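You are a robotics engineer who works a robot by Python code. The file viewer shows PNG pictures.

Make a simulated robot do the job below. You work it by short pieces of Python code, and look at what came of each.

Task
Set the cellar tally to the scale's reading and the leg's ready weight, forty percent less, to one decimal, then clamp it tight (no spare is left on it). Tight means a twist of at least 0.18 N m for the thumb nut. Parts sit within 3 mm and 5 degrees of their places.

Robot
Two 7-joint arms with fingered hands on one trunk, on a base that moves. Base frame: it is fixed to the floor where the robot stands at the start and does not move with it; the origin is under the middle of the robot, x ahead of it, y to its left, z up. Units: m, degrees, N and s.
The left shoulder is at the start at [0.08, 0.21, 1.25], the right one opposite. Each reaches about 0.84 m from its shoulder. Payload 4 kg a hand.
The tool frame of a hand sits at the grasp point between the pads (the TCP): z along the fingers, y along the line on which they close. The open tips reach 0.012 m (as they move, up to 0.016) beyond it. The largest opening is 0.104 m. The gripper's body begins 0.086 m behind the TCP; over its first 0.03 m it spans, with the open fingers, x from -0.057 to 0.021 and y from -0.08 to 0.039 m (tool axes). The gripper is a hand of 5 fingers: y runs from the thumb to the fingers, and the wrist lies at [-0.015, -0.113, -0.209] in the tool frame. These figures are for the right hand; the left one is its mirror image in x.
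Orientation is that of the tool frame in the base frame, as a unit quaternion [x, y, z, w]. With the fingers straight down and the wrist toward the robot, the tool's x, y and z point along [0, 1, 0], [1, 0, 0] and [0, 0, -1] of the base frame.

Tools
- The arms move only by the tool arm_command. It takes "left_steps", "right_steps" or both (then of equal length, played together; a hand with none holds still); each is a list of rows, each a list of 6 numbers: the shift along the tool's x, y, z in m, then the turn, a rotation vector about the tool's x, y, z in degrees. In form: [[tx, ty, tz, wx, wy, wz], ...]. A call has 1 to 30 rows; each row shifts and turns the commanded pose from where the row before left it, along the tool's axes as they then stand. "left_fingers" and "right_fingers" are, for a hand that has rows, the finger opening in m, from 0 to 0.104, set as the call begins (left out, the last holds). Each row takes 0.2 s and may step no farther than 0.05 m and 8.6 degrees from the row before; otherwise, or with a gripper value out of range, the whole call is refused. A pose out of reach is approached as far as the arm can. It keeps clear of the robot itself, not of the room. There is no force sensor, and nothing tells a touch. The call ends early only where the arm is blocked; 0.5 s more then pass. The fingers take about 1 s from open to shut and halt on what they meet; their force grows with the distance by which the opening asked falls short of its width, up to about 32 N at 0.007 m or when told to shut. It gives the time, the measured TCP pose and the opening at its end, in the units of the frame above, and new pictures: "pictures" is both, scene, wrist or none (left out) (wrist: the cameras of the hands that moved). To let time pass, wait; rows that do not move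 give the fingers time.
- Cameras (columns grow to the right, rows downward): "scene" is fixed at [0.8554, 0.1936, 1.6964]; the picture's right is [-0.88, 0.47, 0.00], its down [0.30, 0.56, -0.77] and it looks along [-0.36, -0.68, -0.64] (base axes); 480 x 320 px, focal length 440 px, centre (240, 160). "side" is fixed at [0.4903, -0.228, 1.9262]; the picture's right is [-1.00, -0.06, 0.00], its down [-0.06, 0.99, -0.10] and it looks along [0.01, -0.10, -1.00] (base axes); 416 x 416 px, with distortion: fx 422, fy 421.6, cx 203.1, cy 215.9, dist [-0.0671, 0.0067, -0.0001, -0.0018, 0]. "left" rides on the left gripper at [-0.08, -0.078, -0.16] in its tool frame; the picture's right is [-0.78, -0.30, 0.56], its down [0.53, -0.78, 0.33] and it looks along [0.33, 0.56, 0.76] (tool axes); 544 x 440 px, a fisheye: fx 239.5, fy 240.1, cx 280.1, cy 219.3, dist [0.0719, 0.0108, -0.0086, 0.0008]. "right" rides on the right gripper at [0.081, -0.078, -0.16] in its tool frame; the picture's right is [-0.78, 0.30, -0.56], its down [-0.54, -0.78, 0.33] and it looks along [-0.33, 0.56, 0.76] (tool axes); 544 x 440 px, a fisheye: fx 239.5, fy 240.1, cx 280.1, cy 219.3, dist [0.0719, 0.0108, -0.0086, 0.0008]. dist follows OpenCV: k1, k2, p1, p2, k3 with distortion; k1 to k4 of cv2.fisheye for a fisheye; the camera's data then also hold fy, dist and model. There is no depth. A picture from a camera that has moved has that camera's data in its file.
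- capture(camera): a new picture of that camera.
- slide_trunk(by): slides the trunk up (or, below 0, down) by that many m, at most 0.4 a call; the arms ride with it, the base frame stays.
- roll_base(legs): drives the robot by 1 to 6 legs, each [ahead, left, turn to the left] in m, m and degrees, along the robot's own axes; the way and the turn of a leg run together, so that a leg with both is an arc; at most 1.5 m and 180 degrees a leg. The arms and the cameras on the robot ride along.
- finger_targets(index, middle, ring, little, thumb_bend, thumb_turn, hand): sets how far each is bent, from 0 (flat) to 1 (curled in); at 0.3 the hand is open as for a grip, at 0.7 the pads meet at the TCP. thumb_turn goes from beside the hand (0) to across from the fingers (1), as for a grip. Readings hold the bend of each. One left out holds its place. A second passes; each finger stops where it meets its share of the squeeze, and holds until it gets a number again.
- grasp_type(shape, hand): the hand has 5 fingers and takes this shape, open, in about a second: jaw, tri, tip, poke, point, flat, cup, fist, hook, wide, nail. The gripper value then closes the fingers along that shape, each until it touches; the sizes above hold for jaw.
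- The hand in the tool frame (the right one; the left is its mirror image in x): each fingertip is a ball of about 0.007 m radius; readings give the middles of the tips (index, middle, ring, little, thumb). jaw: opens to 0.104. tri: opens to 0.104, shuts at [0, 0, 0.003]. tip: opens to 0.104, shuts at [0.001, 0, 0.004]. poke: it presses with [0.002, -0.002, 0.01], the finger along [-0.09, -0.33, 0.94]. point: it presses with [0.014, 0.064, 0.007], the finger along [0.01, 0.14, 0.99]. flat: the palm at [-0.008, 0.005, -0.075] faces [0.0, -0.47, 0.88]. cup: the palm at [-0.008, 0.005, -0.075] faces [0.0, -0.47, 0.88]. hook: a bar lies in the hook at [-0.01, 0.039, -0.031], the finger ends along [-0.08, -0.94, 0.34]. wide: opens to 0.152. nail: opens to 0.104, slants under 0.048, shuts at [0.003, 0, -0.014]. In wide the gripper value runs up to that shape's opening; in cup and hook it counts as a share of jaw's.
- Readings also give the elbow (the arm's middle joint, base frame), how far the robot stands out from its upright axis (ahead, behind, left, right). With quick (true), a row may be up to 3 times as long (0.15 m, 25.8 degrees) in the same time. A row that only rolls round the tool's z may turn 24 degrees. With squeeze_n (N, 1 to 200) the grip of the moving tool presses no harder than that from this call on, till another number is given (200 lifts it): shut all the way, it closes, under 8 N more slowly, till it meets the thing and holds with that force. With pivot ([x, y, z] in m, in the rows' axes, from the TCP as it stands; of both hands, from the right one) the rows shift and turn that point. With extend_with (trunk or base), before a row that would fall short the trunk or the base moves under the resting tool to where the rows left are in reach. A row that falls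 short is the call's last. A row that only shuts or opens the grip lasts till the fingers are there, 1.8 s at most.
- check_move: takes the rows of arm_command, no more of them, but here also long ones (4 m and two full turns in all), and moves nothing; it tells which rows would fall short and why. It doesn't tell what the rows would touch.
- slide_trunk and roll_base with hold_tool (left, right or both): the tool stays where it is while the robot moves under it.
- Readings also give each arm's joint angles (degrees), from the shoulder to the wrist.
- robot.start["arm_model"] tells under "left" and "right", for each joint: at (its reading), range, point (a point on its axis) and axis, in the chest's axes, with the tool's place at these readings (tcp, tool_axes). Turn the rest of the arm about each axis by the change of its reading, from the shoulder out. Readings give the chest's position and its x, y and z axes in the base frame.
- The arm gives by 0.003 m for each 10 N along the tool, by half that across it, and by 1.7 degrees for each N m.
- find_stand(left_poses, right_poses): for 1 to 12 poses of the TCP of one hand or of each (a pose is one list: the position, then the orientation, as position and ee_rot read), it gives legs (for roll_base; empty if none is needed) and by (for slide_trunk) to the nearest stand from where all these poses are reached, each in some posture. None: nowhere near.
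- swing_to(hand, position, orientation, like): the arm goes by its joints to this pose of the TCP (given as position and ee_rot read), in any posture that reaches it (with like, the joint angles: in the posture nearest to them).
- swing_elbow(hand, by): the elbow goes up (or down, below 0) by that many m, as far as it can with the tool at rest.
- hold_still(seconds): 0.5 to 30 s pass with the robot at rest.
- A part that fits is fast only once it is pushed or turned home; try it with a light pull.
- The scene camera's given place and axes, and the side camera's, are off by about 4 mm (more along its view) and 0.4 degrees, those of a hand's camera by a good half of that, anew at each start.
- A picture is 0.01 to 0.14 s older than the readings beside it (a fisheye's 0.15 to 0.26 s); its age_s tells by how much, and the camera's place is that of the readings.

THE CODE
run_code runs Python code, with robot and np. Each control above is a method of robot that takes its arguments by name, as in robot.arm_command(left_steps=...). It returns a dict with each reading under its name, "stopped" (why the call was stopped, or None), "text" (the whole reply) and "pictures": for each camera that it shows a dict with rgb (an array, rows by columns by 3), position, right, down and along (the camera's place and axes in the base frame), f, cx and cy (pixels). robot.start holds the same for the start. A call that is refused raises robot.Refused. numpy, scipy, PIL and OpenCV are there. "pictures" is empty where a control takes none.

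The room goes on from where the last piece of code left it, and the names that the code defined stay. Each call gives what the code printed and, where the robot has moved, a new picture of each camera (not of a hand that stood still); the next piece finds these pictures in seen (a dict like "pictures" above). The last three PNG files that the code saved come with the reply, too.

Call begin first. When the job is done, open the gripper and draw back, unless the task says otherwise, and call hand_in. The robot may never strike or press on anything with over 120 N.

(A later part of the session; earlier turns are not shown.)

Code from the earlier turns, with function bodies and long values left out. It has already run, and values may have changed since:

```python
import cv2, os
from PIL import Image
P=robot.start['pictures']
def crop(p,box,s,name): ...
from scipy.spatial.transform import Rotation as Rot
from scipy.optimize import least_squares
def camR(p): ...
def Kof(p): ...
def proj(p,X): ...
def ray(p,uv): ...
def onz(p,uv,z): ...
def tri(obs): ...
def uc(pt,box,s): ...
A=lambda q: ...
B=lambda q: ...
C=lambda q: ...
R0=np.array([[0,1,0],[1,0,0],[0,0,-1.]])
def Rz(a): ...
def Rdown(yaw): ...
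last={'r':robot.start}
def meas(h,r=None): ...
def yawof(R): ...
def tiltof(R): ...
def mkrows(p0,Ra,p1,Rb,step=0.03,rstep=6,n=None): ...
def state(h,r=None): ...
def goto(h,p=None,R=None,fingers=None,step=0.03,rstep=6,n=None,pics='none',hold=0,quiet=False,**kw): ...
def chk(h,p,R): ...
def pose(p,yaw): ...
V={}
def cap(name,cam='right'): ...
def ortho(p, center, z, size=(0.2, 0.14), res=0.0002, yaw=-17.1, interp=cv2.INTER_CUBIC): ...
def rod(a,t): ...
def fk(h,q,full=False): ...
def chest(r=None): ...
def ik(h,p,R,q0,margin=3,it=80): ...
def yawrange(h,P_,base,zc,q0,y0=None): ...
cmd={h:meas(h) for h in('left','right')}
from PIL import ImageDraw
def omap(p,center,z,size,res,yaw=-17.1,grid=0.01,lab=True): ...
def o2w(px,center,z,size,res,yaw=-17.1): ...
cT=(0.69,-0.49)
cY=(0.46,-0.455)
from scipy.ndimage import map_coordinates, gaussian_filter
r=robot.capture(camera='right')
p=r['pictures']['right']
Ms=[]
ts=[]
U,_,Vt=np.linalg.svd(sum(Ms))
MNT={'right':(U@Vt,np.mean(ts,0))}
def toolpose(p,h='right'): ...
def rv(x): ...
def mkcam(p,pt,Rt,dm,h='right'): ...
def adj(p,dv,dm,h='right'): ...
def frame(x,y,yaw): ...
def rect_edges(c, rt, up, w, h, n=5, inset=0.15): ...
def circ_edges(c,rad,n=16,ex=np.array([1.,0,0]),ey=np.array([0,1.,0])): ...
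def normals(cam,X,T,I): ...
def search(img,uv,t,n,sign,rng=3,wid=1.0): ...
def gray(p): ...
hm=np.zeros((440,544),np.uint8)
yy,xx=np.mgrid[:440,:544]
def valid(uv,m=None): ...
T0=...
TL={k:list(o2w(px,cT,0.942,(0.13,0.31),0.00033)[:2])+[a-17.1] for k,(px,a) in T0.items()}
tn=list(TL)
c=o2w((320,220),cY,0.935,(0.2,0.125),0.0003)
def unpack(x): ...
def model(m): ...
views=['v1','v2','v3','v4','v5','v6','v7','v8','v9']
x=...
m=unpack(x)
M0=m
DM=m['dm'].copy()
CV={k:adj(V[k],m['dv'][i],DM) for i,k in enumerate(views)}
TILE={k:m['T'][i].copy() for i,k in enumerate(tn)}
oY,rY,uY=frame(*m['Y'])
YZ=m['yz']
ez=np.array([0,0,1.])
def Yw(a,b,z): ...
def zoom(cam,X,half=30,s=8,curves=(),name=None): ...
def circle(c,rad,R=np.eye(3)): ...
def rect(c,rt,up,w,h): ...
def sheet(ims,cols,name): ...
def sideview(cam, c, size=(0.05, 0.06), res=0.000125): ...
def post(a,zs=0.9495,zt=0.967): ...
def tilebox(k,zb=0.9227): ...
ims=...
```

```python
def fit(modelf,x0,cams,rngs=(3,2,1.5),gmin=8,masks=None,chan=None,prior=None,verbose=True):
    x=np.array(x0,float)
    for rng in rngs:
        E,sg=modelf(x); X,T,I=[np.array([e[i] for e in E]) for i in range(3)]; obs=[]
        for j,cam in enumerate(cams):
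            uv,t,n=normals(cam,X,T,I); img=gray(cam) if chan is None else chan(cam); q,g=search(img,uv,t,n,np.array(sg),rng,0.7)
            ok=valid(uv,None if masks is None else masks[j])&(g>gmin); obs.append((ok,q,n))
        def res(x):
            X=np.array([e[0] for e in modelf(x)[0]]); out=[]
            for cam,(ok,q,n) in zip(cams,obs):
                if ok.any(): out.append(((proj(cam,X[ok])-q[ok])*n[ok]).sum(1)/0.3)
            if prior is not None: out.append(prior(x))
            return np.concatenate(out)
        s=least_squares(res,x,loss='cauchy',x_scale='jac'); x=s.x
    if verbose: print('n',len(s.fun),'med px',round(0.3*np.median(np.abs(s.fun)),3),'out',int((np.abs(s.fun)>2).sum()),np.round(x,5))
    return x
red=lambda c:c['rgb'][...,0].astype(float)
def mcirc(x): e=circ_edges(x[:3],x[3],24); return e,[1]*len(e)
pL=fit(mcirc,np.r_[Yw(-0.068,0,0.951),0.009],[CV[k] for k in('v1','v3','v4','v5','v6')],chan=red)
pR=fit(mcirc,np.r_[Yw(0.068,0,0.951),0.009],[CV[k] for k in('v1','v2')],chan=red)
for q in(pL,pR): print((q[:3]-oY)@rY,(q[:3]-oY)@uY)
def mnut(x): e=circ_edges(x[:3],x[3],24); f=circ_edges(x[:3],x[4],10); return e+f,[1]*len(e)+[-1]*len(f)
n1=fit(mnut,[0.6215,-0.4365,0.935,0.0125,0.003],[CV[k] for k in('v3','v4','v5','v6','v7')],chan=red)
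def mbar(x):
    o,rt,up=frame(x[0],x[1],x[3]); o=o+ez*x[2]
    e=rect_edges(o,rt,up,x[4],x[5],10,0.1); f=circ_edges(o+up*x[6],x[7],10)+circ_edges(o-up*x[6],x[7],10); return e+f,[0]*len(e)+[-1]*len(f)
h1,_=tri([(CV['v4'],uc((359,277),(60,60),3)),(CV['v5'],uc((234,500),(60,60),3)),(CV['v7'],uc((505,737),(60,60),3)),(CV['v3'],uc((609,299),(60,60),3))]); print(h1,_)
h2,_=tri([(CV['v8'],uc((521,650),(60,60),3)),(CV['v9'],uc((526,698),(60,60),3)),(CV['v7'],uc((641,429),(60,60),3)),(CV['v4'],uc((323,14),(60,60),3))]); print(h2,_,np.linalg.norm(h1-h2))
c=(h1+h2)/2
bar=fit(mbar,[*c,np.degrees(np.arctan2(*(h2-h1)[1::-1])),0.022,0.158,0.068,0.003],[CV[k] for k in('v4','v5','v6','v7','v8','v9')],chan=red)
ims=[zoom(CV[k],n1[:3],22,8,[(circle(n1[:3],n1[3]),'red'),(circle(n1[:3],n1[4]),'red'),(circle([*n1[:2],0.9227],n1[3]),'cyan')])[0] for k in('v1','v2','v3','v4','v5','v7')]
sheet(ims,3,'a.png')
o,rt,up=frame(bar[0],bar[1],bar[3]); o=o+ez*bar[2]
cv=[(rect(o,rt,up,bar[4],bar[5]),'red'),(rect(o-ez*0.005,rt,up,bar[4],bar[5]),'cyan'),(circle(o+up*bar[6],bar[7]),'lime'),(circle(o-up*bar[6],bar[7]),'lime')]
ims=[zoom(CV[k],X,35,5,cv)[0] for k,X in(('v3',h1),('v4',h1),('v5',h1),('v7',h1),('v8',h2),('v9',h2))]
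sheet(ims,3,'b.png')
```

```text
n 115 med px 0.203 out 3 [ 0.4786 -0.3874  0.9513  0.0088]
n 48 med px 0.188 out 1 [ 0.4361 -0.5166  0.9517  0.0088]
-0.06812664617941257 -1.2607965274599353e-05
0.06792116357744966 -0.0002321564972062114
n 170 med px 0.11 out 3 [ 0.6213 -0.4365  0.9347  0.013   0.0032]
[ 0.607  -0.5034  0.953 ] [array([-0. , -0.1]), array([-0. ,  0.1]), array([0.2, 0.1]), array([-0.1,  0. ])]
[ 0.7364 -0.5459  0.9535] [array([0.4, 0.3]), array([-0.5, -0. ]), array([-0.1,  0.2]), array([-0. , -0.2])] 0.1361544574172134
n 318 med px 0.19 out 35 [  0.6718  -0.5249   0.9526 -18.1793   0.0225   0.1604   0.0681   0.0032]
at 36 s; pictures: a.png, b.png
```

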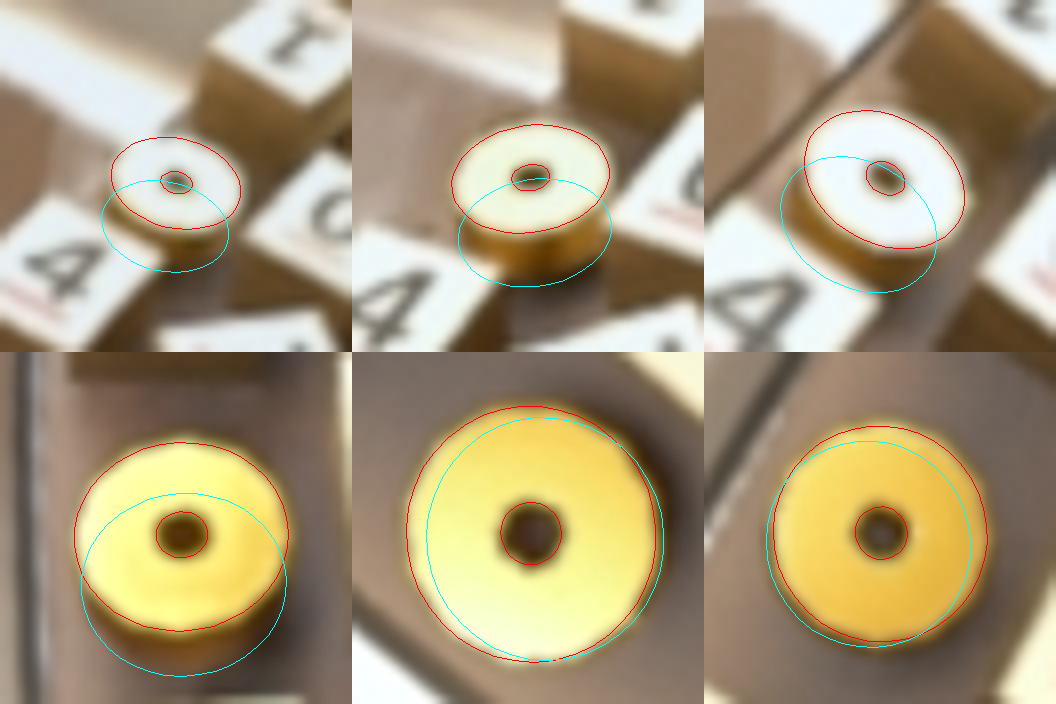

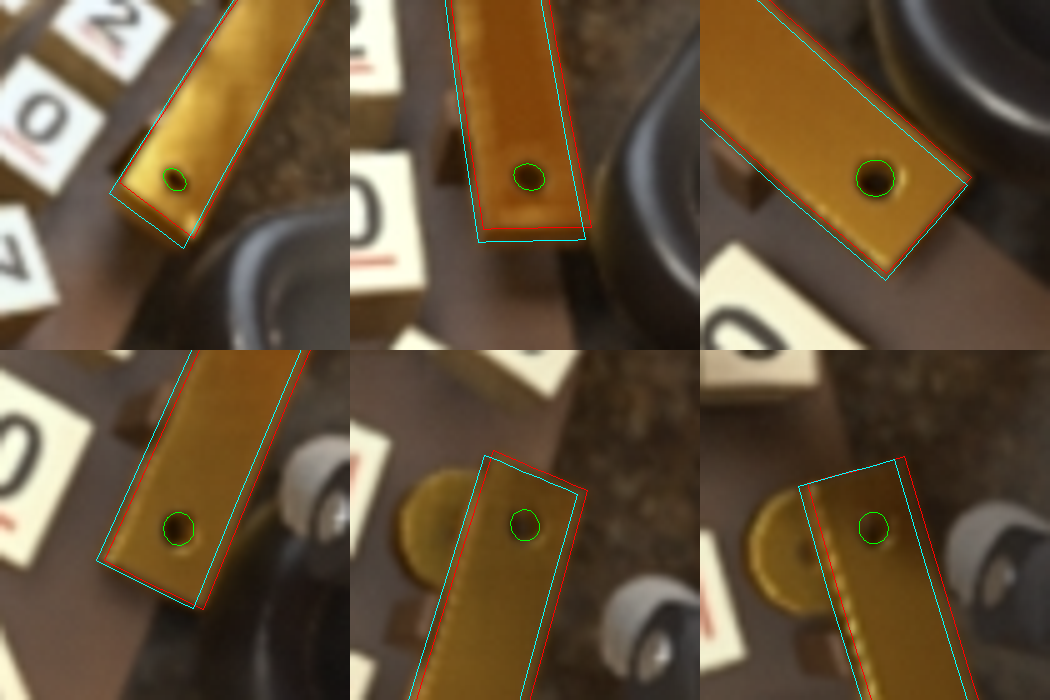

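```python
r=goto('right',[0.60,-0.36,1.06],-18,step=0.04,hold=1); print(r['right_elbow'])
def Rtilt(yaw,pitch):  # fingers pitched forward
    return Rz(yaw)@Rot.from_euler('y',-pitch,degrees=True).as_matrix()@R0
pl=P['left']; pt,Rt=meas('left',robot.start); MNT['left']=(camR(pl)@Rt,Rt.T@(pl['position']-pt)); print(MNT['left'])
def lpose(C_,yaw,pitch):
    R=Rtilt(yaw,pitch); return np.array(C_)-R@MNT['left'][1],R
C_=np.array([0.60,-0.36,1.075])-0.17*rY
for yaw,pitch in[(-75,60),(-80,60),(-70,70)]:
    p,R=lpose(C_,yaw,pitch); cam=mkcam(pl,p,R,np.zeros(6),'left'); print(p,proj(cam,[[0.6,-0.36,1.06]]),chk('left',p,R)[:300])
```

```text
right t=38.3 p=[ 0.5984 -0.3602  1.0609] yaw=-18.1 tilt=0.3 gap=0.0444 err_mm=[-1.6 -0.2  0.9] err_deg=[-0.32  0.05 -0.14] q=[44.9, 99.5, -91.5, 114.4, 60.8, -84.2, 90.6] stop=None
[0.3949, -0.6224, 1.3014]
(array([[-0.7755, -0.2955,  0.5579],
       [ 0.5345, -0.7775,  0.3312],
       [ 0.3359,  0.5551,  0.7609]]), array([-0.0801, -0.079 , -0.1593]))
[ 0.7762 -0.3491  1.0638] [[502.7909 129.2035]] every row is in reach
left fingertips at the last pose, as now bent (base frame): [[0.779, -0.381, 1.112], [0.795, -0.378, 1.113], [0.811, -0.371, 1.115], [0.821, -0.35, 1.122], [0.769, -0.322, 1.011]]
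[ 0.7625 -0.3593  1.0638] [[482.2039 142.7137]] every row is in reach
left fingertips at the last pose, as now bent (base frame): [[0.762, -0.391, 1.112], [0.779, -0.39, 1.113], [0.795, -0.384, 1.115], [0.807, -0.363, 1.122], [0.758, -0.332, 1.011]]
[ 0.7886 -0.3371  1.0948] [[549.5027 149.6812]] every row is in reach
left fingertips at the last pose, as now bent (base frame): [[0.791, -0.36, 1.148], [0.807, -0.356, 1.149], [0.822, -0.347, 1.151], [0.83, -0.324, 1.155], [0.782, -0.32, 1.039]]
at 38 s; pictures: scene, right, side
```

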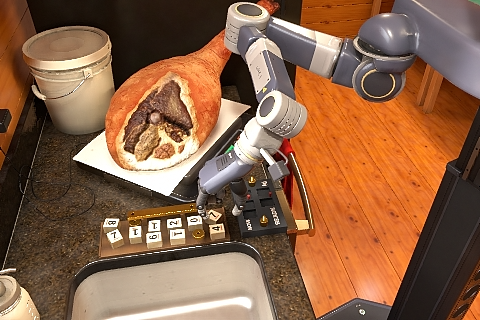

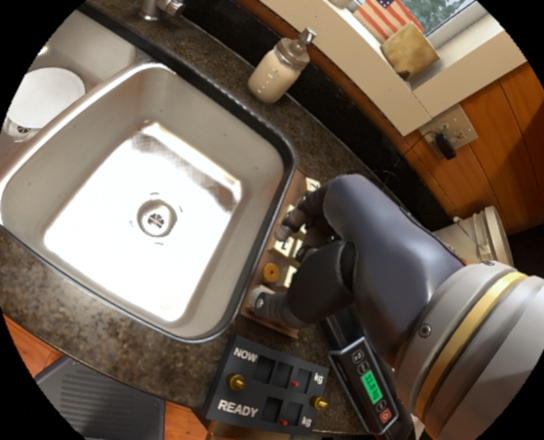

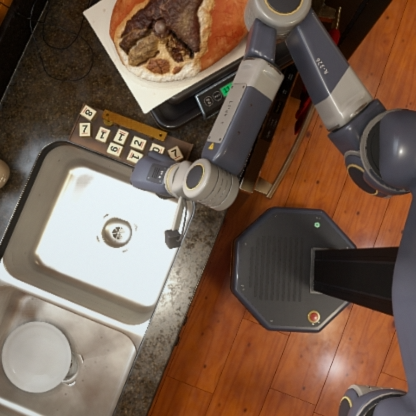

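```python
pl2=cap('l1','left'); crop(pl2,(200,0,400,150),4,'a.png'); crop(P['left'],(180,20,380,170),4,'b.png')
print('spout',tri([(P['left'],np.array([253,120])),(robot.start['pictures']['left'],np.array([253,120]))]) if False else '')
for z in(1.05,1.1,1.15,1.2): print(z,onz(P['left'],(253,120),z),proj(pl2,onz(P['left'],(253,120),z)))
```

```text
spout 
1.05 [ 1.0479 -0.0047  1.05  ] [[278.773   37.9393]]
1.1 [ 0.9638 -0.0225  1.1   ] [[283.5722  23.4077]]
1.15 [ 0.8798 -0.0403  1.15  ] [[290.5059   3.0584]]
1.2 [ 0.7958 -0.0582  1.2   ] [[301.2302 -26.9884]]
at 38 s; pictures: a.png, b.png
```

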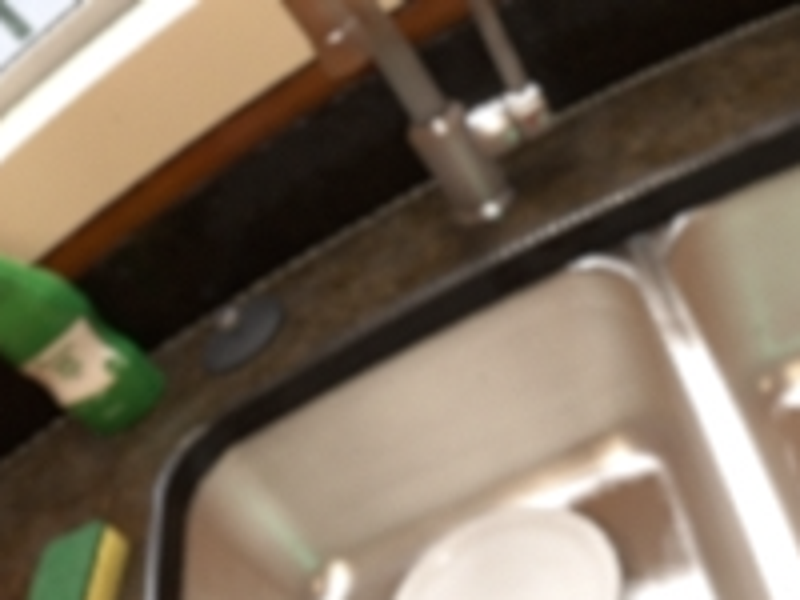

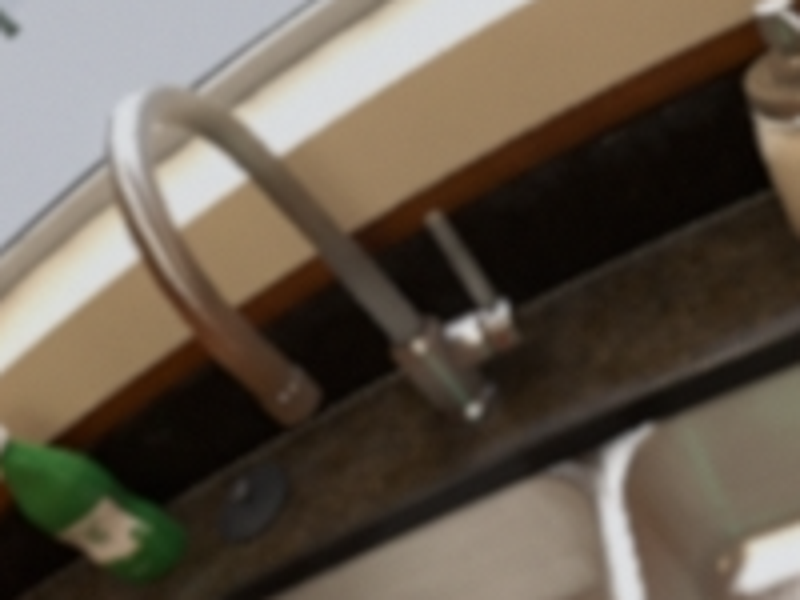

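```python
r=robot.grasp_type(shape='tip',hand='left'); last['r']=r
r=goto('left',[0.62,-0.08,1.13],Rtilt(-40,30),fingers=0.01,step=0.04); print(r['left_elbow'])
p,R=lpose(C_,-82,60)
r=goto('left',p+[0.02,0.05,0.02],R,step=0.04,hold=2); print(r['left_elbow'])
```

```text
left t=41.5 p=[ 0.622  -0.0804  1.1283] yaw=-39.8 tilt=29.9 gap=0.008 err_mm=[ 2.  -0.4 -1.7] err_deg=[0.15 0.05 0.23] q=[58.8, 54.9, -63.4, 117.7, 62.6, -59.3, 2.1] stop=None
[0.3086, 0.2331, 1.0695]
left t=44.8 p=[ 0.7752 -0.3117  1.0844] yaw=-81.9 tilt=59.8 gap=0.0095 err_mm=[-1.7  1.3  0.6] err_deg=[ 0.12  0.33 -0.11] q=[-4.1, 66.6, -33.2, 18.8, 130.7, -69.1, -100.5] stop=None
[0.469, 0.0093, 1.1159]
at 45 s; pictures: scene, left, side
```

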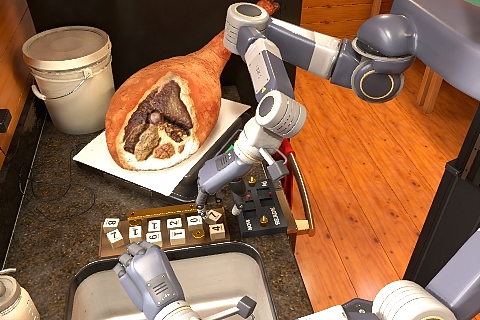

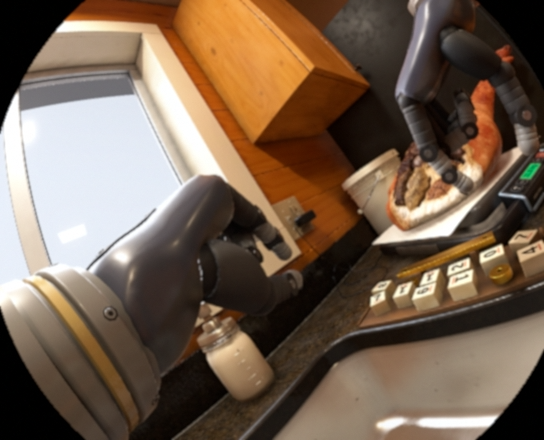

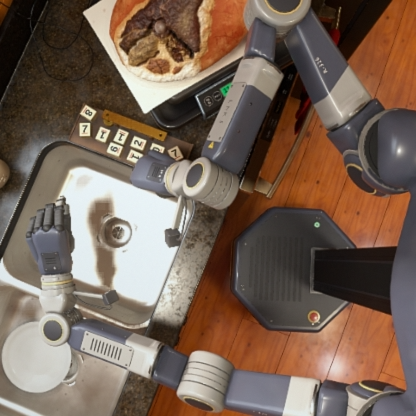

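```python
C2=np.array([0.60,-0.36,1.075])-0.19*rY
p,R=lpose(C2,-93,60); print(chk('left',p,R)[:200])
r=goto('left',p,R,hold=2)
def planeview(cam,o,ex,ey,size=(0.12,0.1),res=0.00025):
    W,H=int(size[0]/res),int(size[1]/res); j,i=np.meshgrid(np.arange(W),np.arange(H))
    X=np.array(o)+((j-W/2)*res)[...,None]*ex+((i-H/2)*res)[...,None]*ey
    uv=proj(cam,X.reshape(-1,3)).reshape(H,W,2).astype(np.float32)
    return Image.fromarray(cv2.remap(cam['rgb'],uv[...,0],uv[...,1],cv2.INTER_CUBIC))
def bright(im,g=0.6): return Image.fromarray((255*(np.array(im)/255.)**g).astype(np.uint8))
ims=[]; FT={}
for sh in('tip','tri','nail'):
    r=robot.grasp_type(shape=sh,hand='right'); last['r']=r
    for g in(0.036,0.026):
        r=goto('right',fingers=g,hold=4,quiet=True); print(sh,g,r['right_finger_gap'],r['right_fingertips'],r['right_bend'])
        c=cap(f'l_{sh}{g}','left'); cr=cap(f'r_{sh}{g}'); FT[(sh,g)]=r['right_fingertips']; pt,Rt=meas('right')
        im=bright(planeview(c,pt-0.025*Rt[:,2],-Rt[:,1],Rt[:,2],(0.12,0.09))); d=ImageDraw.Draw(im)
        for f in r['right_fingertips']:
            u,v=240-f[1]/0.00025,180+(f[2]+0.025)/0.00025; d.ellipse([u-28,v-28,u+28,v+28],outline='red')
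        ims.append(im)
sheet(ims,2,'a.png')
```

```text
every row is in reach
left fingertips at the last pose, as now bent (base frame): [[0.729, -0.37, 1.072], [0.741, -0.319, 1.084], [0.758, -0.311, 1.085], [0.77, -0.306, 1.087], [0.73, -0.357, 1.051]]
left t=46.1 p=[ 0.7314 -0.361   1.0655] yaw=-92.6 tilt=60.0 gap=0.0095 err_mm=[ 1.6 -0.2  1.7] err_deg=[-0.    0.04  0.33] q=[-13.0, 70.7, -31.5, 4.9, 131.0, -79.4, -107.0] stop=None
tip 0.036 0.0371 [[0.0011, 0.0258, 0.0042], [-0.0087, -0.0039, -0.0471], [-0.0247, -0.0071, -0.0554], [-0.0362, -0.0081, -0.0627], [-0.0011, -0.0258, 0.0033]] [0.56, 0.93, 0.95, 0.96, 0.56, 1.0]
tip 0.026 0.0267 [[0.0001, 0.0202, 0.0047], [-0.0087, -0.0039, -0.0471], [-0.0247, -0.0071, -0.0554], [-0.0367, -0.0077, -0.0617], [-0.0002, -0.0209, 0.0023]] [0.6, 0.93, 0.95, 0.96, 0.59, 1.0]
tri 0.036 0.0366 [[0.009, 0.0249, 0.004], [-0.0085, 0.0246, 0.0043], [-0.0248, -0.0069, -0.0565], [-0.0364, -0.0081, -0.0618], [0.0, -0.0261, 0.0031]] [0.56, 0.56, 0.95, 0.96, 0.57, 1.0]
tri 0.026 0.0262 [[0.0085, 0.0201, 0.004], [-0.0096, 0.0199, 0.004], [-0.0248, -0.0069, -0.0565], [-0.0364, -0.0081, -0.0618], [-0.0008, -0.0202, 0.0036]] [0.6, 0.6, 0.95, 0.96, 0.6, 1.0]
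nail 0.036 0.0359 [[0.0018, 0.025, -0.0124], [-0.009, -0.0031, -0.0476], [-0.0251, -0.0074, -0.0561], [-0.0367, -0.0093, -0.0623], [0.001, -0.0254, -0.0151]] [0.67, 0.93, 0.95, 0.96, 0.46, 1.0]
nail 0.026 0.0254 [[0.0015, 0.0195, -0.0139], [-0.0087, -0.0039, -0.0472], [-0.0251, -0.0074, -0.0561], [-0.0367, -0.0093, -0.0623], [0.0024, -0.0209, -0.0152]] [0.71, 0.93, 0.95, 0.96, 0.5, 1.0]
at 61 s; pictures: scene, right, left, side, a.png
```

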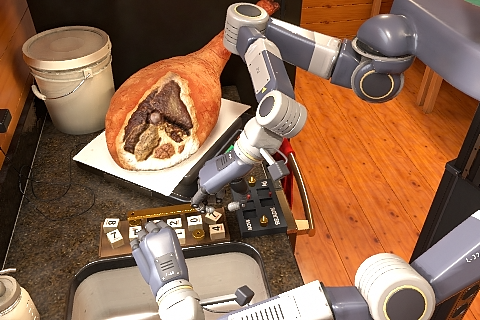

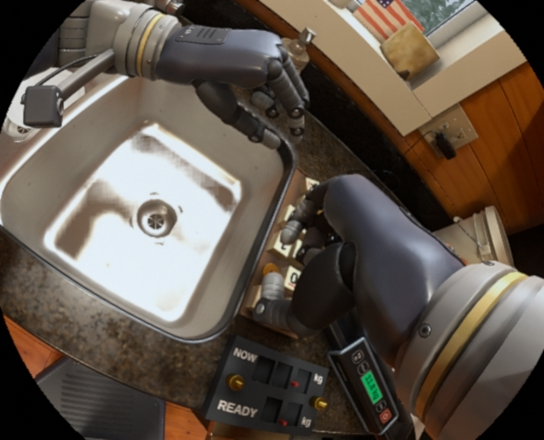

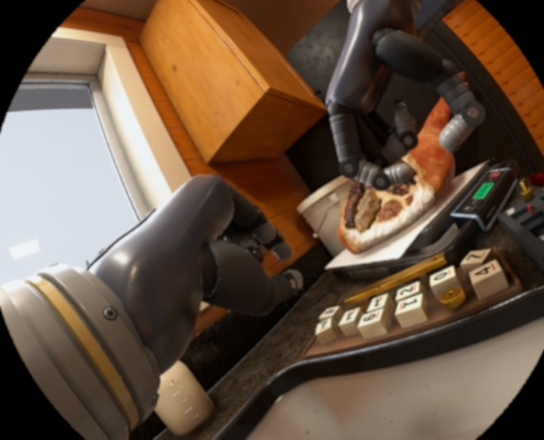

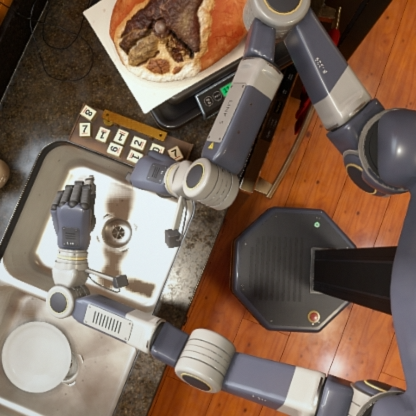

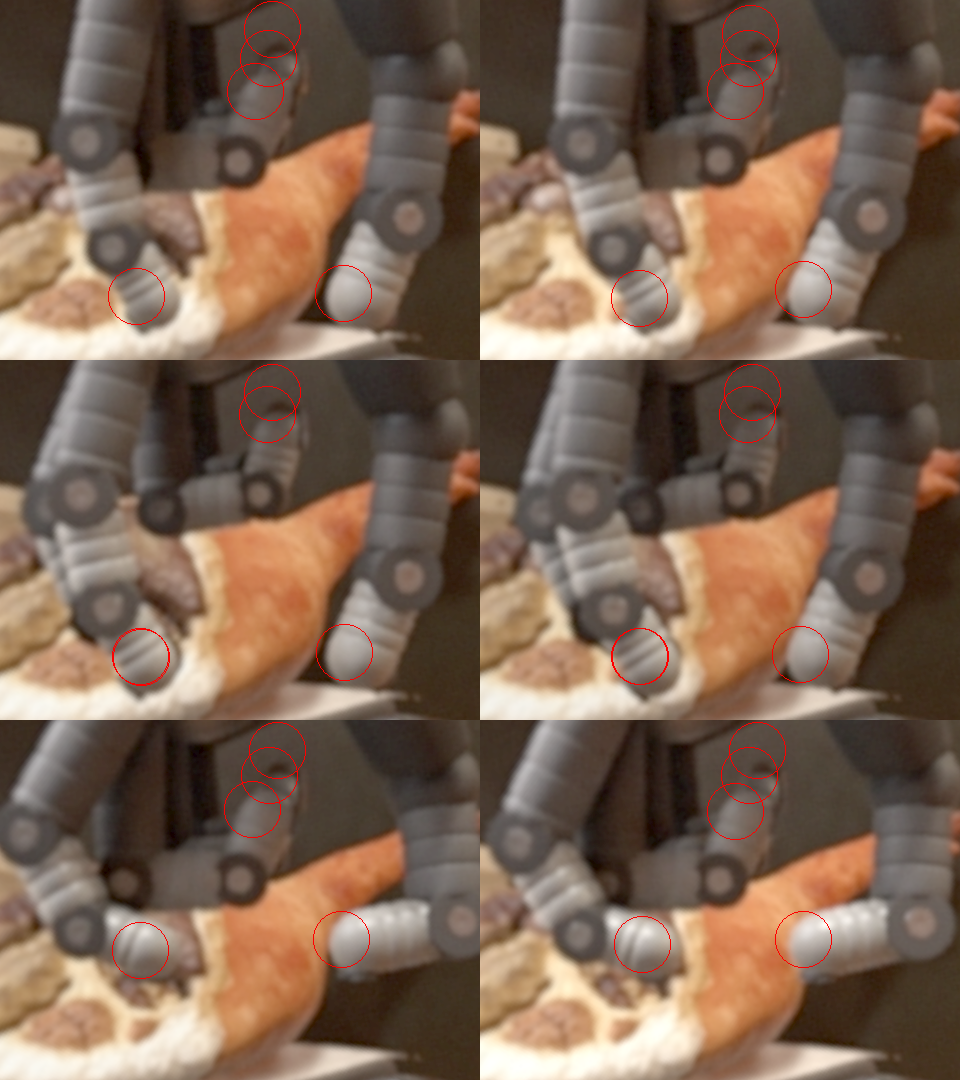

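```python
r=robot.grasp_type(shape='tip',hand='right'); last['r']=r
r=goto('right',fingers=0.03,hold=3,quiet=True)
r=goto('left',[0.66,-0.12,1.13],Rtilt(-55,45),step=0.04,quiet=True)
r=goto('left',[0.52,0.08,1.12],Rtilt(-20,15),step=0.04)
def Rgen(yaw,pitch,roll): return Rz(yaw)@Rot.from_euler('yx',[-pitch,roll],degrees=True).as_matrix()@R0
for k,p,R in[('v10',[0.60,-0.49,1.05],Rgen(-18,-25,0)),('v11',[0.57,-0.48,1.04],Rgen(-18,0,-25)),('v12',[0.66,-0.50,1.05],Rgen(-30,25,0)),('v13',[0.54,-0.50,1.04],Rgen(-40,15,15))]:
    t=chk('right',p,R)
    if t.startswith('every'):
        r=goto('right',p,R,hold=4); cap(k); print(r['right_elbow'])
    else: print(k,t)
sheet([Image.fromarray(V[k]['rgb']) for k in('v10','v11','v12','v13') if k in V],2,'a.png')
```

```text
left t=69.3 p=[0.5187 0.0806 1.1189] yaw=-20.2 tilt=15.0 gap=0.0095 err_mm=[-1.3  0.6 -1.1] err_deg=[-0.13 -0.   -0.23] q=[86.6, 56.1, -54.6, 129.8, 74.0, -84.7, 5.2] stop=None
right t=71.8 p=[ 0.5984 -0.4898  1.0501] yaw=-18.0 tilt=25.1 gap=0.0289 err_mm=[-1.6  0.2  0.1] err_deg=[0.03 0.12 0.01] q=[60.1, 95.2, -87.1, 90.7, 86.1, -84.9, 49.1] stop=None
[0.3301, -0.6678, 1.2747]
right t=73.8 p=[ 0.5695 -0.4795  1.0413] yaw=-17.9 tilt=25.1 gap=0.0289 err_mm=[-0.5  0.5  1.3] err_deg=[-0.07 -0.04  0.09] q=[51.2, 100.7, -99.0, 115.8, 55.3, -94.4, 75.6] stop=None
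[0.3688, -0.6409, 1.3053]
right t=75.9 p=[ 0.6595 -0.5002  1.0514] yaw=-29.6 tilt=25.2 gap=0.0289 err_mm=[-0.5 -0.2  1.4] err_deg=[-0.17 -0.12  0.36] q=[60.0, 91.4, -103.1, 114.8, 22.1, -79.7, 98.8] stop=None
[0.3306, -0.6711, 1.2577]
right t=77.8 p=[ 0.5384 -0.5006  1.04  ] yaw=-42.0 tilt=21.1 gap=0.0289 err_mm=[-1.6 -0.6  0. ] err_deg=[-0.14 -0.07 -0.02] q=[81.5, 86.9, -101.8, 137.2, 25.0, -82.8, 110.4] stop=None
[0.2244, -0.7015, 1.229]
at 78 s; pictures: scene, right, left, side, a.png
```

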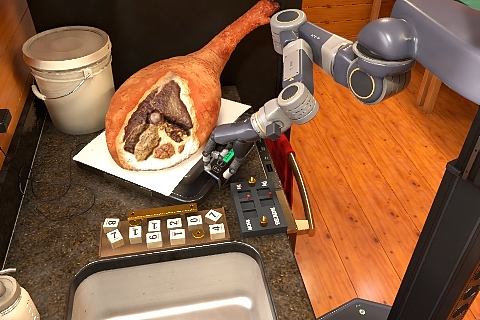

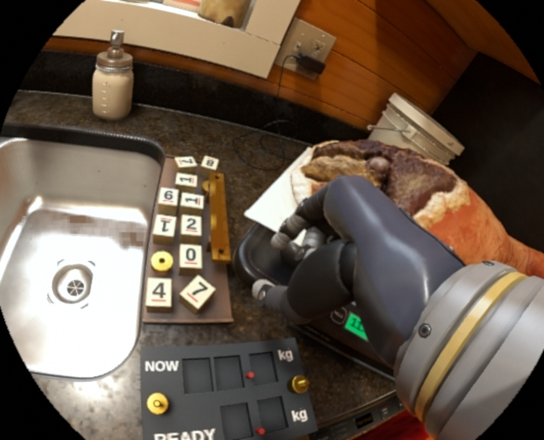

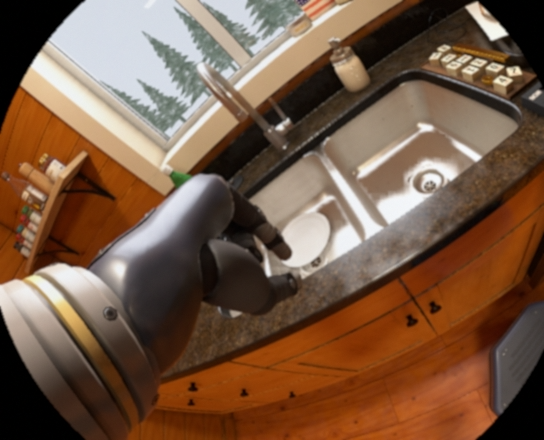

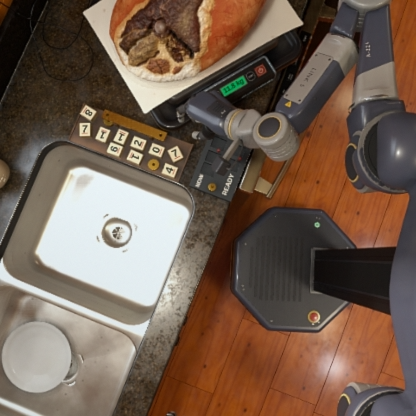

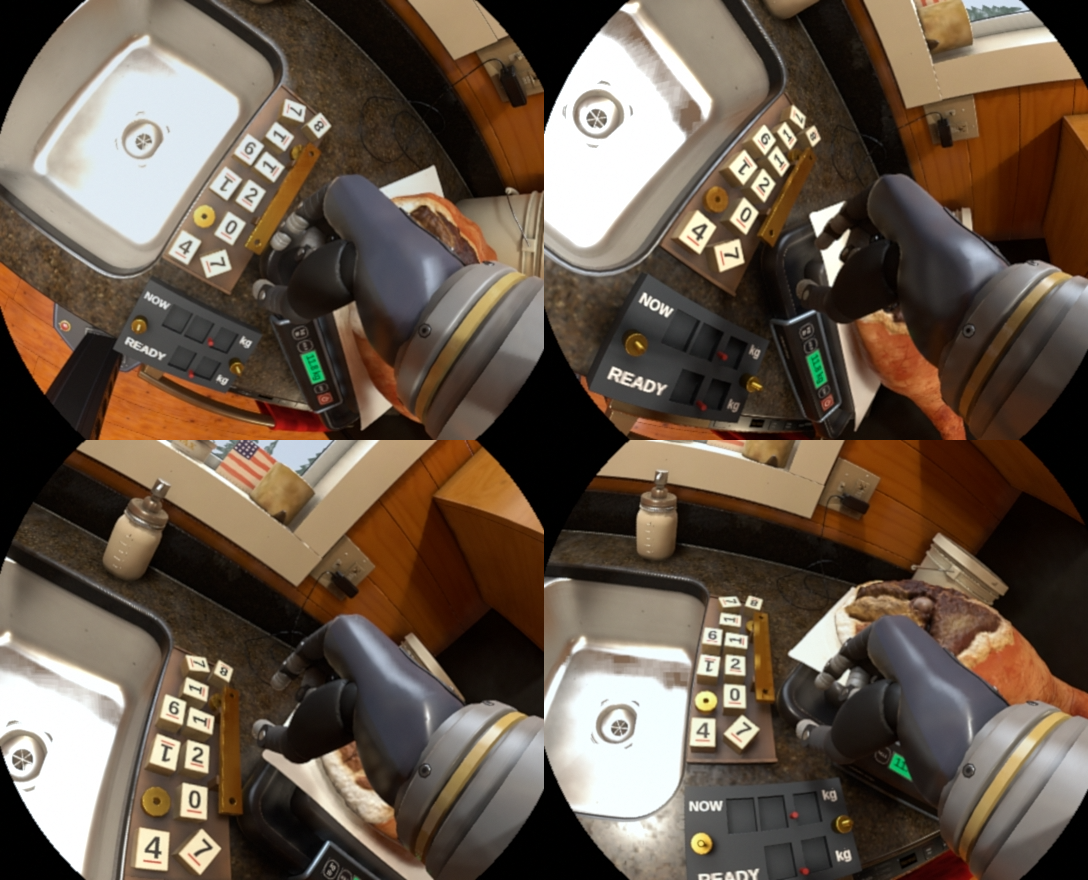

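```python
views=views[:9]+['v10','v11','v12','v13']
x=np.r_[x[:52+54],np.zeros(24)] if len(x)>=106 else None
for it,rng in enumerate([3,2,1.5]):
    m=unpack(x); X,T,I,sg,wt=model(m); obs=[]
    for i,k in enumerate(views):
        cam=adj(V[k],m['dv'][i],m['dm']); uv,t,n=normals(cam,X,T,I); q,g=search(gray(V[k]),uv,t,n,sg,rng)
        dist=np.linalg.norm(X-cam['position'],axis=1)
        ok=valid(uv)&(g>np.where(wt==1,20,5))&(dist<0.42); obs.append((ok,q,n))
    def res(x):
        m=unpack(x); X=model(m)[0]; out=[]
        for i,k in enumerate(views):
            ok,q,n=obs[i]; cam=adj(V[k],m['dv'][i],m['dm']); out.append(((proj(cam,X[ok])-q[ok])*n[ok]).sum(1)/np.where(wt[ok]==1,0.3,0.5))
        out.append((m['dv']/np.array([0.0006]*3+[np.radians(0.1)]*3)).ravel()*1.0); out.append(m['dm']/np.array([0.0025]*3+[np.radians(0.25)]*3))
        return np.concatenate(out)
    s=least_squares(res,x,loss='soft_l1',x_scale='jac',max_nfev=12); x=s.x; print(it,len(s.fun),np.median(np.abs(s.fun)))
m=unpack(x); xBA=x.copy()
print('sd dm',np.sqrt(np.diag(np.linalg.inv(s.jac.T@s.jac)))[:6])
for k,v in m.items(): print(k,v)
def toolcam(p,dm=None,h='right'): return mkcam(p,np.zeros(3),np.eye(3),DM if dm is None else dm,h)
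def ball(cam,c,rad=0.007):
    d=np.array(c)-cam['position']; d/=np.linalg.norm(d); a=np.cross(d,[1,0,0]); a/=np.linalg.norm(a); return circle(c,rad,np.c_[a,np.cross(d,a),d])
ims=[]
for sh,g in(('tip',0.036),('tip',0.026),('tri',0.036),('tri',0.026)):
    cam=toolcam(V[f'r_{sh}{g}'],m['dm']); F=FT[(sh,g)]
    ims.append(bright(zoom(cam,[0,0,0.003],45,6,[(ball(cam,F[i]),'red') for i in((0,4) if sh=='tip' else (0,1,4))])[0]))
sheet(ims,2,'a.png')
```

```text
0 3365 0.32314996174087574
1 3362 0.3287409058391286
2 3364 0.33048073682708784
sd dm [0.0005 0.0006 0.0009 0.0012 0.0011 0.0013]
dm [-0.0019  0.001   0.0002 -0.0051  0.0015  0.    ]
tw 0.026038324424763303
th 0.03205744358926073
tz 0.9422764558903952
Y [  0.4569  -0.4518 -18.1516]
yz 0.9363382530205105
yw 0.16633955334111117
yh 0.10640239438694658
pw 0.027539804282673084
ph 0.03344017183509525
px [-0.0301  0.001   0.038 ]
py [ 0.024  -0.0242]
T [[  0.7904  -0.5108 -85.1235]
 [  0.7862  -0.553  150.9388]
 [  0.7462  -0.5007  71.8937]
 [  0.702   -0.4978  69.4521]
 [  0.7148  -0.4662 -17.8722]
 [  0.6655  -0.4502 158.9212]
 [  0.6594  -0.4838 -17.8001]
 [  0.6147  -0.4691 -17.8383]
 [  0.5805  -0.4222 -17.8526]
 [  0.5696  -0.4624 -59.1044]]
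dv [[-0.      0.0008  0.0001  0.0002  0.0002  0.0002]
 [ 0.0005 -0.0004  0.0018  0.0009 -0.0009  0.0003]
 [-0.0001 -0.0001  0.0003  0.0006  0.0001 -0.    ]
 [-0.     -0.0005  0.0001  0.001   0.0003 -0.0003]
 [-0.0007 -0.     -0.0009 -0.0008  0.0012  0.0004]
 [ 0.0006  0.0005  0.0004  0.0001  0.0016  0.0013]
 [ 0.0001  0.0005 -0.0012  0.0015  0.0005  0.0009]
 [ 0.0002  0.0001 -0.0002 -0.0008  0.0001  0.    ]
 [-0.0001 -0.0003 -0.0011 -0.0019 -0.001   0.0005]
 [ 0.0001 -0.0011  0.0013  0.0001 -0.0001 -0.0005]
 [-0.0007 -0.0004  0.0003 -0.001  -0.0009 -0.0016]
 [-0.0003  0.0005 -0.0002 -0.0001  0.0023 -0.0012]
 [ 0.0002  0.0003 -0.0003  0.0004 -0.0007 -0.0006]]
at 78 s; pictures: a.png
```

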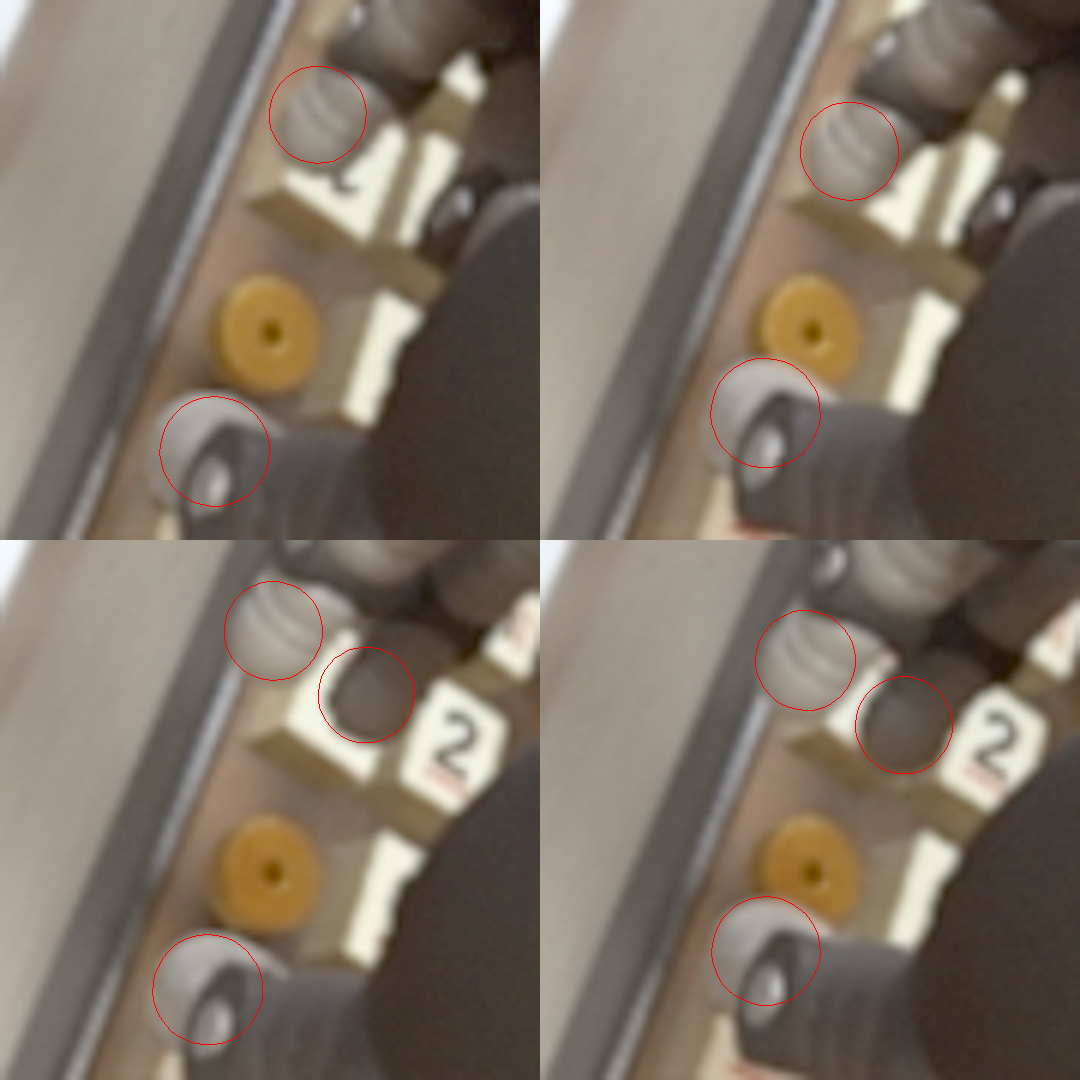

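```python
M0=m; DM=m['dm'].copy(); CV={k:adj(V[k],m['dv'][i],DM) for i,k in enumerate(views)}
TZ=m['tz']; TILE={k:np.r_[m['T'][i][:2],TZ,m['T'][i][2]] for i,k in enumerate(tn)}  # x,y,ztop,yaw
oY,rY,uY=frame(*m['Y']); YZ=m['yz']; YAW=m['Y'][2]
pL=fit(mcirc,pL,[CV[k] for k in('v1','v3','v4','v5','v6','v10','v11','v13')],chan=red)
pR=fit(mcirc,pR,[CV[k] for k in('v1','v2','v10','v11','v13')],chan=red)
for q in(pL,pR): print((q[:3]-oY)@rY,(q[:3]-oY)@uY)
n1=fit(mnut,n1,[CV[k] for k in('v3','v4','v5','v6','v7','v10','v12','v13')],chan=red)
bar=fit(mbar,bar,[CV[k] for k in('v4','v5','v6','v7','v8','v9','v10','v12','v13')],chan=red)
def hp(im): g=im.astype(float).mean(2); return gaussian_filter(g,1)-gaussian_filter(g,8)
for c,ks in[(Yw(-0.125,0,0),('v3','v4','v10','v11','v13','v6')),(Yw(0.06,0.075,0),('v3','v4','v5','v10','v11','v13'))]:
    out=[]
    for z in np.arange(0.910,0.9225,0.001):
        I_=[hp(ortho(CV[k],c,z,(0.035,0.035),0.0004)) for k in ks]; I_=[a/a.std() for a in I_]
        out.append((round(z,3),round(float(np.mean([np.mean(I_[i]*I_[j]) for i in range(len(I_)) for j in range(i)])),3)))
    print(out)
POCK={'N0':(-0.030,0.024),'N1':(0.001,0.024),'N2':(0.038,0.024),'R1':(0.001,-0.024),'R2':(0.038,-0.024)}
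pg=[tri([(CV['v3'],uc(a,(60,60),3)),(CV['v4'],uc(b,(60,60),3)),(CV['v1'],uc(c,(0,0),2))]) for a,b,c in[((487,624),(500,682),(327,346)),((410,785),(550,847),(286,417))]]
for X_,e in pg: print('peg',(X_-oY)@rY,(X_-oY)@uY,X_[2],e)
Image.fromarray(ortho(CV['v10'],Yw(-0.06,0,0),0.9163,(0.3,0.2),0.0003,yaw=YAW)).save('a.png')
```

```text
n 184 med px 0.207 out 5 [ 0.4782 -0.387   0.9508  0.0089]
n 114 med px 0.204 out 4 [ 0.4357 -0.5161  0.951   0.0091]
-0.06819034915156413 1.3505234612444224e-05
0.06776921244391428 -6.545838328689228e-05
n 272 med px 0.198 out 5 [ 0.6209 -0.4361  0.9342  0.013   0.0031]
n 482 med px 0.187 out 49 [  0.6713  -0.5245   0.9522 -18.1981   0.0225   0.1603   0.0681   0.0032]
[(np.float64(0.91), 0.404), (np.float64(0.911), 0.447), (np.float64(0.912), 0.479), (np.float64(0.913), 0.494), (np.float64(0.914), 0.489), (np.float64(0.915), 0.464), (np.float64(0.916), 0.425), (np.float64(0.917), 0.377), (np.float64(0.918), 0.326), (np.float64(0.919), 0.277), (np.float64(0.92), 0.233), (np.float64(0.921), 0.194), (np.float64(0.922), 0.161)]
[(np.float64(0.91), 0.618), (np.float64(0.911), 0.692), (np.float64(0.912), 0.733), (np.float64(0.913), 0.736), (np.float64(0.914), 0.699), (np.float64(0.915), 0.63), (np.float64(0.916), 0.54), (np.float64(0.917), 0.442), (np.float64(0.918), 0.346), (np.float64(0.919), 0.26), (np.float64(0.92), 0.187), (np.float64(0.921), 0.126), (np.float64(0.922), 0.078)]
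peg 0.019699513098543883 0.01811678254549779 0.9459995462510931 [array([0. , 0.1]), array([-0. , -0.1]), array([-0.1, -0. ])]
peg 0.019531299190677545 -0.03627845235280909 0.9454627993781641 [array([ 0.2, -0.5]), array([0.2, 0.2]), array([-0.2,  0.2])]
at 78 s; pictures: a.png
```

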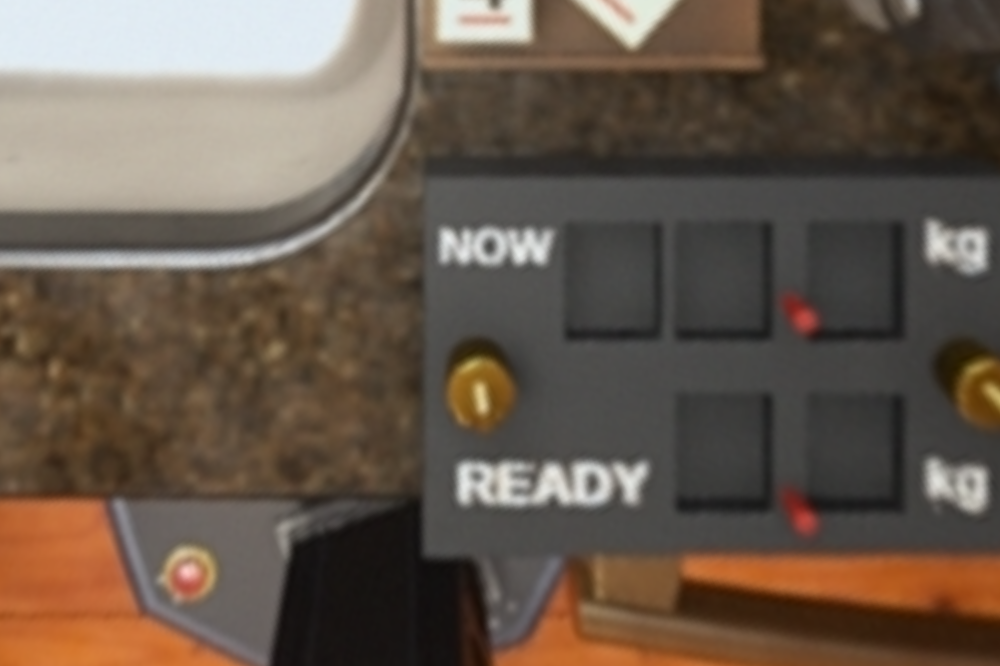

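```python
r=goto('right',[0.55,-0.42,1.03],-18,hold=1)
CZ=0.913; S=Yw(-0.135,-0.008,CZ+0.02); print(S)
def chkpath(h,wps):
    p0,Ra=cmd[h]; rows=[]
    for p,R in wps:
        R=Rdown(R) if np.isscalar(R) else R; p=np.array(p,float); rows+=mkrows(p0,Ra,p,R,0.08,20); p0,Ra=p,R
    return robot.check_move(**{h+'_steps':rows})['text'].split('\n')[0]
for y in(-120,-100,-80,70,90,110,130): print(y,chkpath('right',[(S+[0,0,0.05],-18),(S+[0,0,0.05],y),(S,y)]))
def d2rect(pt,T_,w=0.026,h=0.032):
    o,rt,up=frame(T_[0],T_[1],T_[3]); a=abs((pt-o)@rt)-w/2; b=abs((pt-o)@up)-h/2
    return np.hypot(max(a,0),max(b,0))
def clear(k,psi,wid,xs,dx=0,op=0.001,hh=0.003,skip=()):
    c=np.r_[TILE[k][:2],0]; R=Rdown(psi); out=[]
    for nm,x_,sgn,rad in[('f',a,1,0.007) for a in xs]+[('th',0,-1,0.0078)]:
        # cross-section of the slanted digit at the height of the tile tops
        ctr=c+R[:,0]*(x_+dx)+R[:,1]*sgn*(wid/2+op+rad+0.7*hh)
        pts=[ctr+R[:,0]*rad*np.cos(a)+R[:,1]*rad*1.22*np.sin(a) for a in np.linspace(0,6.28,24)]
        best=min((min(d2rect(q,TILE[j]) for q in pts),j) for j in TILE if j!=k and j not in skip)
        out.append((nm,best[1],round(best[0]*1e3,1)))
    return out
print('1c',clear('1c',TILE['1c'][3]-180,0.032,[0.0085,-0.0085]))
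print('8',clear('8',TILE['8'][3]-180,0.032,[0.0085,-0.0085]),clear('8',TILE['8'][3]-180,0.032,[0.0]))
print('7',clear('7',TILE['7'][3],0.032,[0.0085,-0.0085]),clear('7',TILE['7'][3],0.032,[0.0]))
for dx in(0,-0.002,-0.004): print('1a',dx,clear('1a',TILE['1a'][3]-90,0.026,[0.0],dx,0))
for dx in(0.004,0,-0.004): print('1b',dx,clear('1b',TILE['1b'][3]-90,0.026,[0.0],dx,0))
for k in('8','1a'): print(k,chkpath('right',[([*TILE[k][:2],1.0],-25),(TILE[k][:3],TILE[k][3]-(180 if k=='8' else 90))]))
```

```text
right t=79.6 p=[ 0.5506 -0.4198  1.0295] yaw=-18.0 tilt=0.4 gap=0.0289 err_mm=[ 0.6  0.2 -0.5] err_deg=[-0.35 -0.11  0.02] q=[61.9, 95.1, -95.3, 126.2, 53.4, -79.6, 87.9] stop=None
[ 0.4914 -0.321   0.933 ]
-120 right hand would fall short: row 7, 8, 9 (row 7: the arm would meet the robot's body; short by 0.0 m and 18.0 degrees; another posture of the arm reaches the last pose; with extend_with the robot looks for a place from which the rows are in reach)
-100 right hand would fall short: row 7, 8 (row 7: the arm would meet the robot's body; short by 0.0 m and 15.0 degrees; another posture of the arm reaches the last pose; with extend_with the robot looks for a place from which the rows are in reach)
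-80 every row is in reach
70 every row is in reach
90 every row is in reach
110 every row is in reach
130 every row is in reach
1c [('f', '6', np.float64(0.9)), ('f', '6', np.float64(1.8)), ('th', '0', np.float64(14.3))]
8 [('f', '7f', np.float64(25.9)), ('f', '7f', np.float64(39.8)), ('th', '7f', np.float64(12.2))] [('f', '7f', np.float64(32.8)), ('th', '7f', np.float64(12.2))]
7 [('f', '0', np.float64(0.0)), ('f', '0', np.float64(16.4)), ('th', '4', np.float64(3.1))] [('f', '0', np.float64(7.9)), ('th', '4', np.float64(3.1))]
1a 0 [('f', '7f', np.float64(1.6)), ('th', '1b', np.float64(0.0))]
1a -0.002 [('f', '7f', np.float64(2.4)), ('th', '1b', np.float64(0.0))]
1a -0.004 [('f', '7f', np.float64(3.2)), ('th', '1b', np.float64(0.0))]
1b 0.004 [('f', '1a', np.float64(0.0)), ('th', '2', np.float64(0.0))]
1b 0 [('f', '1a', np.float64(0.0)), ('th', '2', np.float64(0.0))]
1b -0.004 [('f', '1a', np.float64(0.0)), ('th', '2', np.float64(0.0))]
8 every row is in reach
1a every row is in reach
at 80 s; pictures: scene, right, side
```

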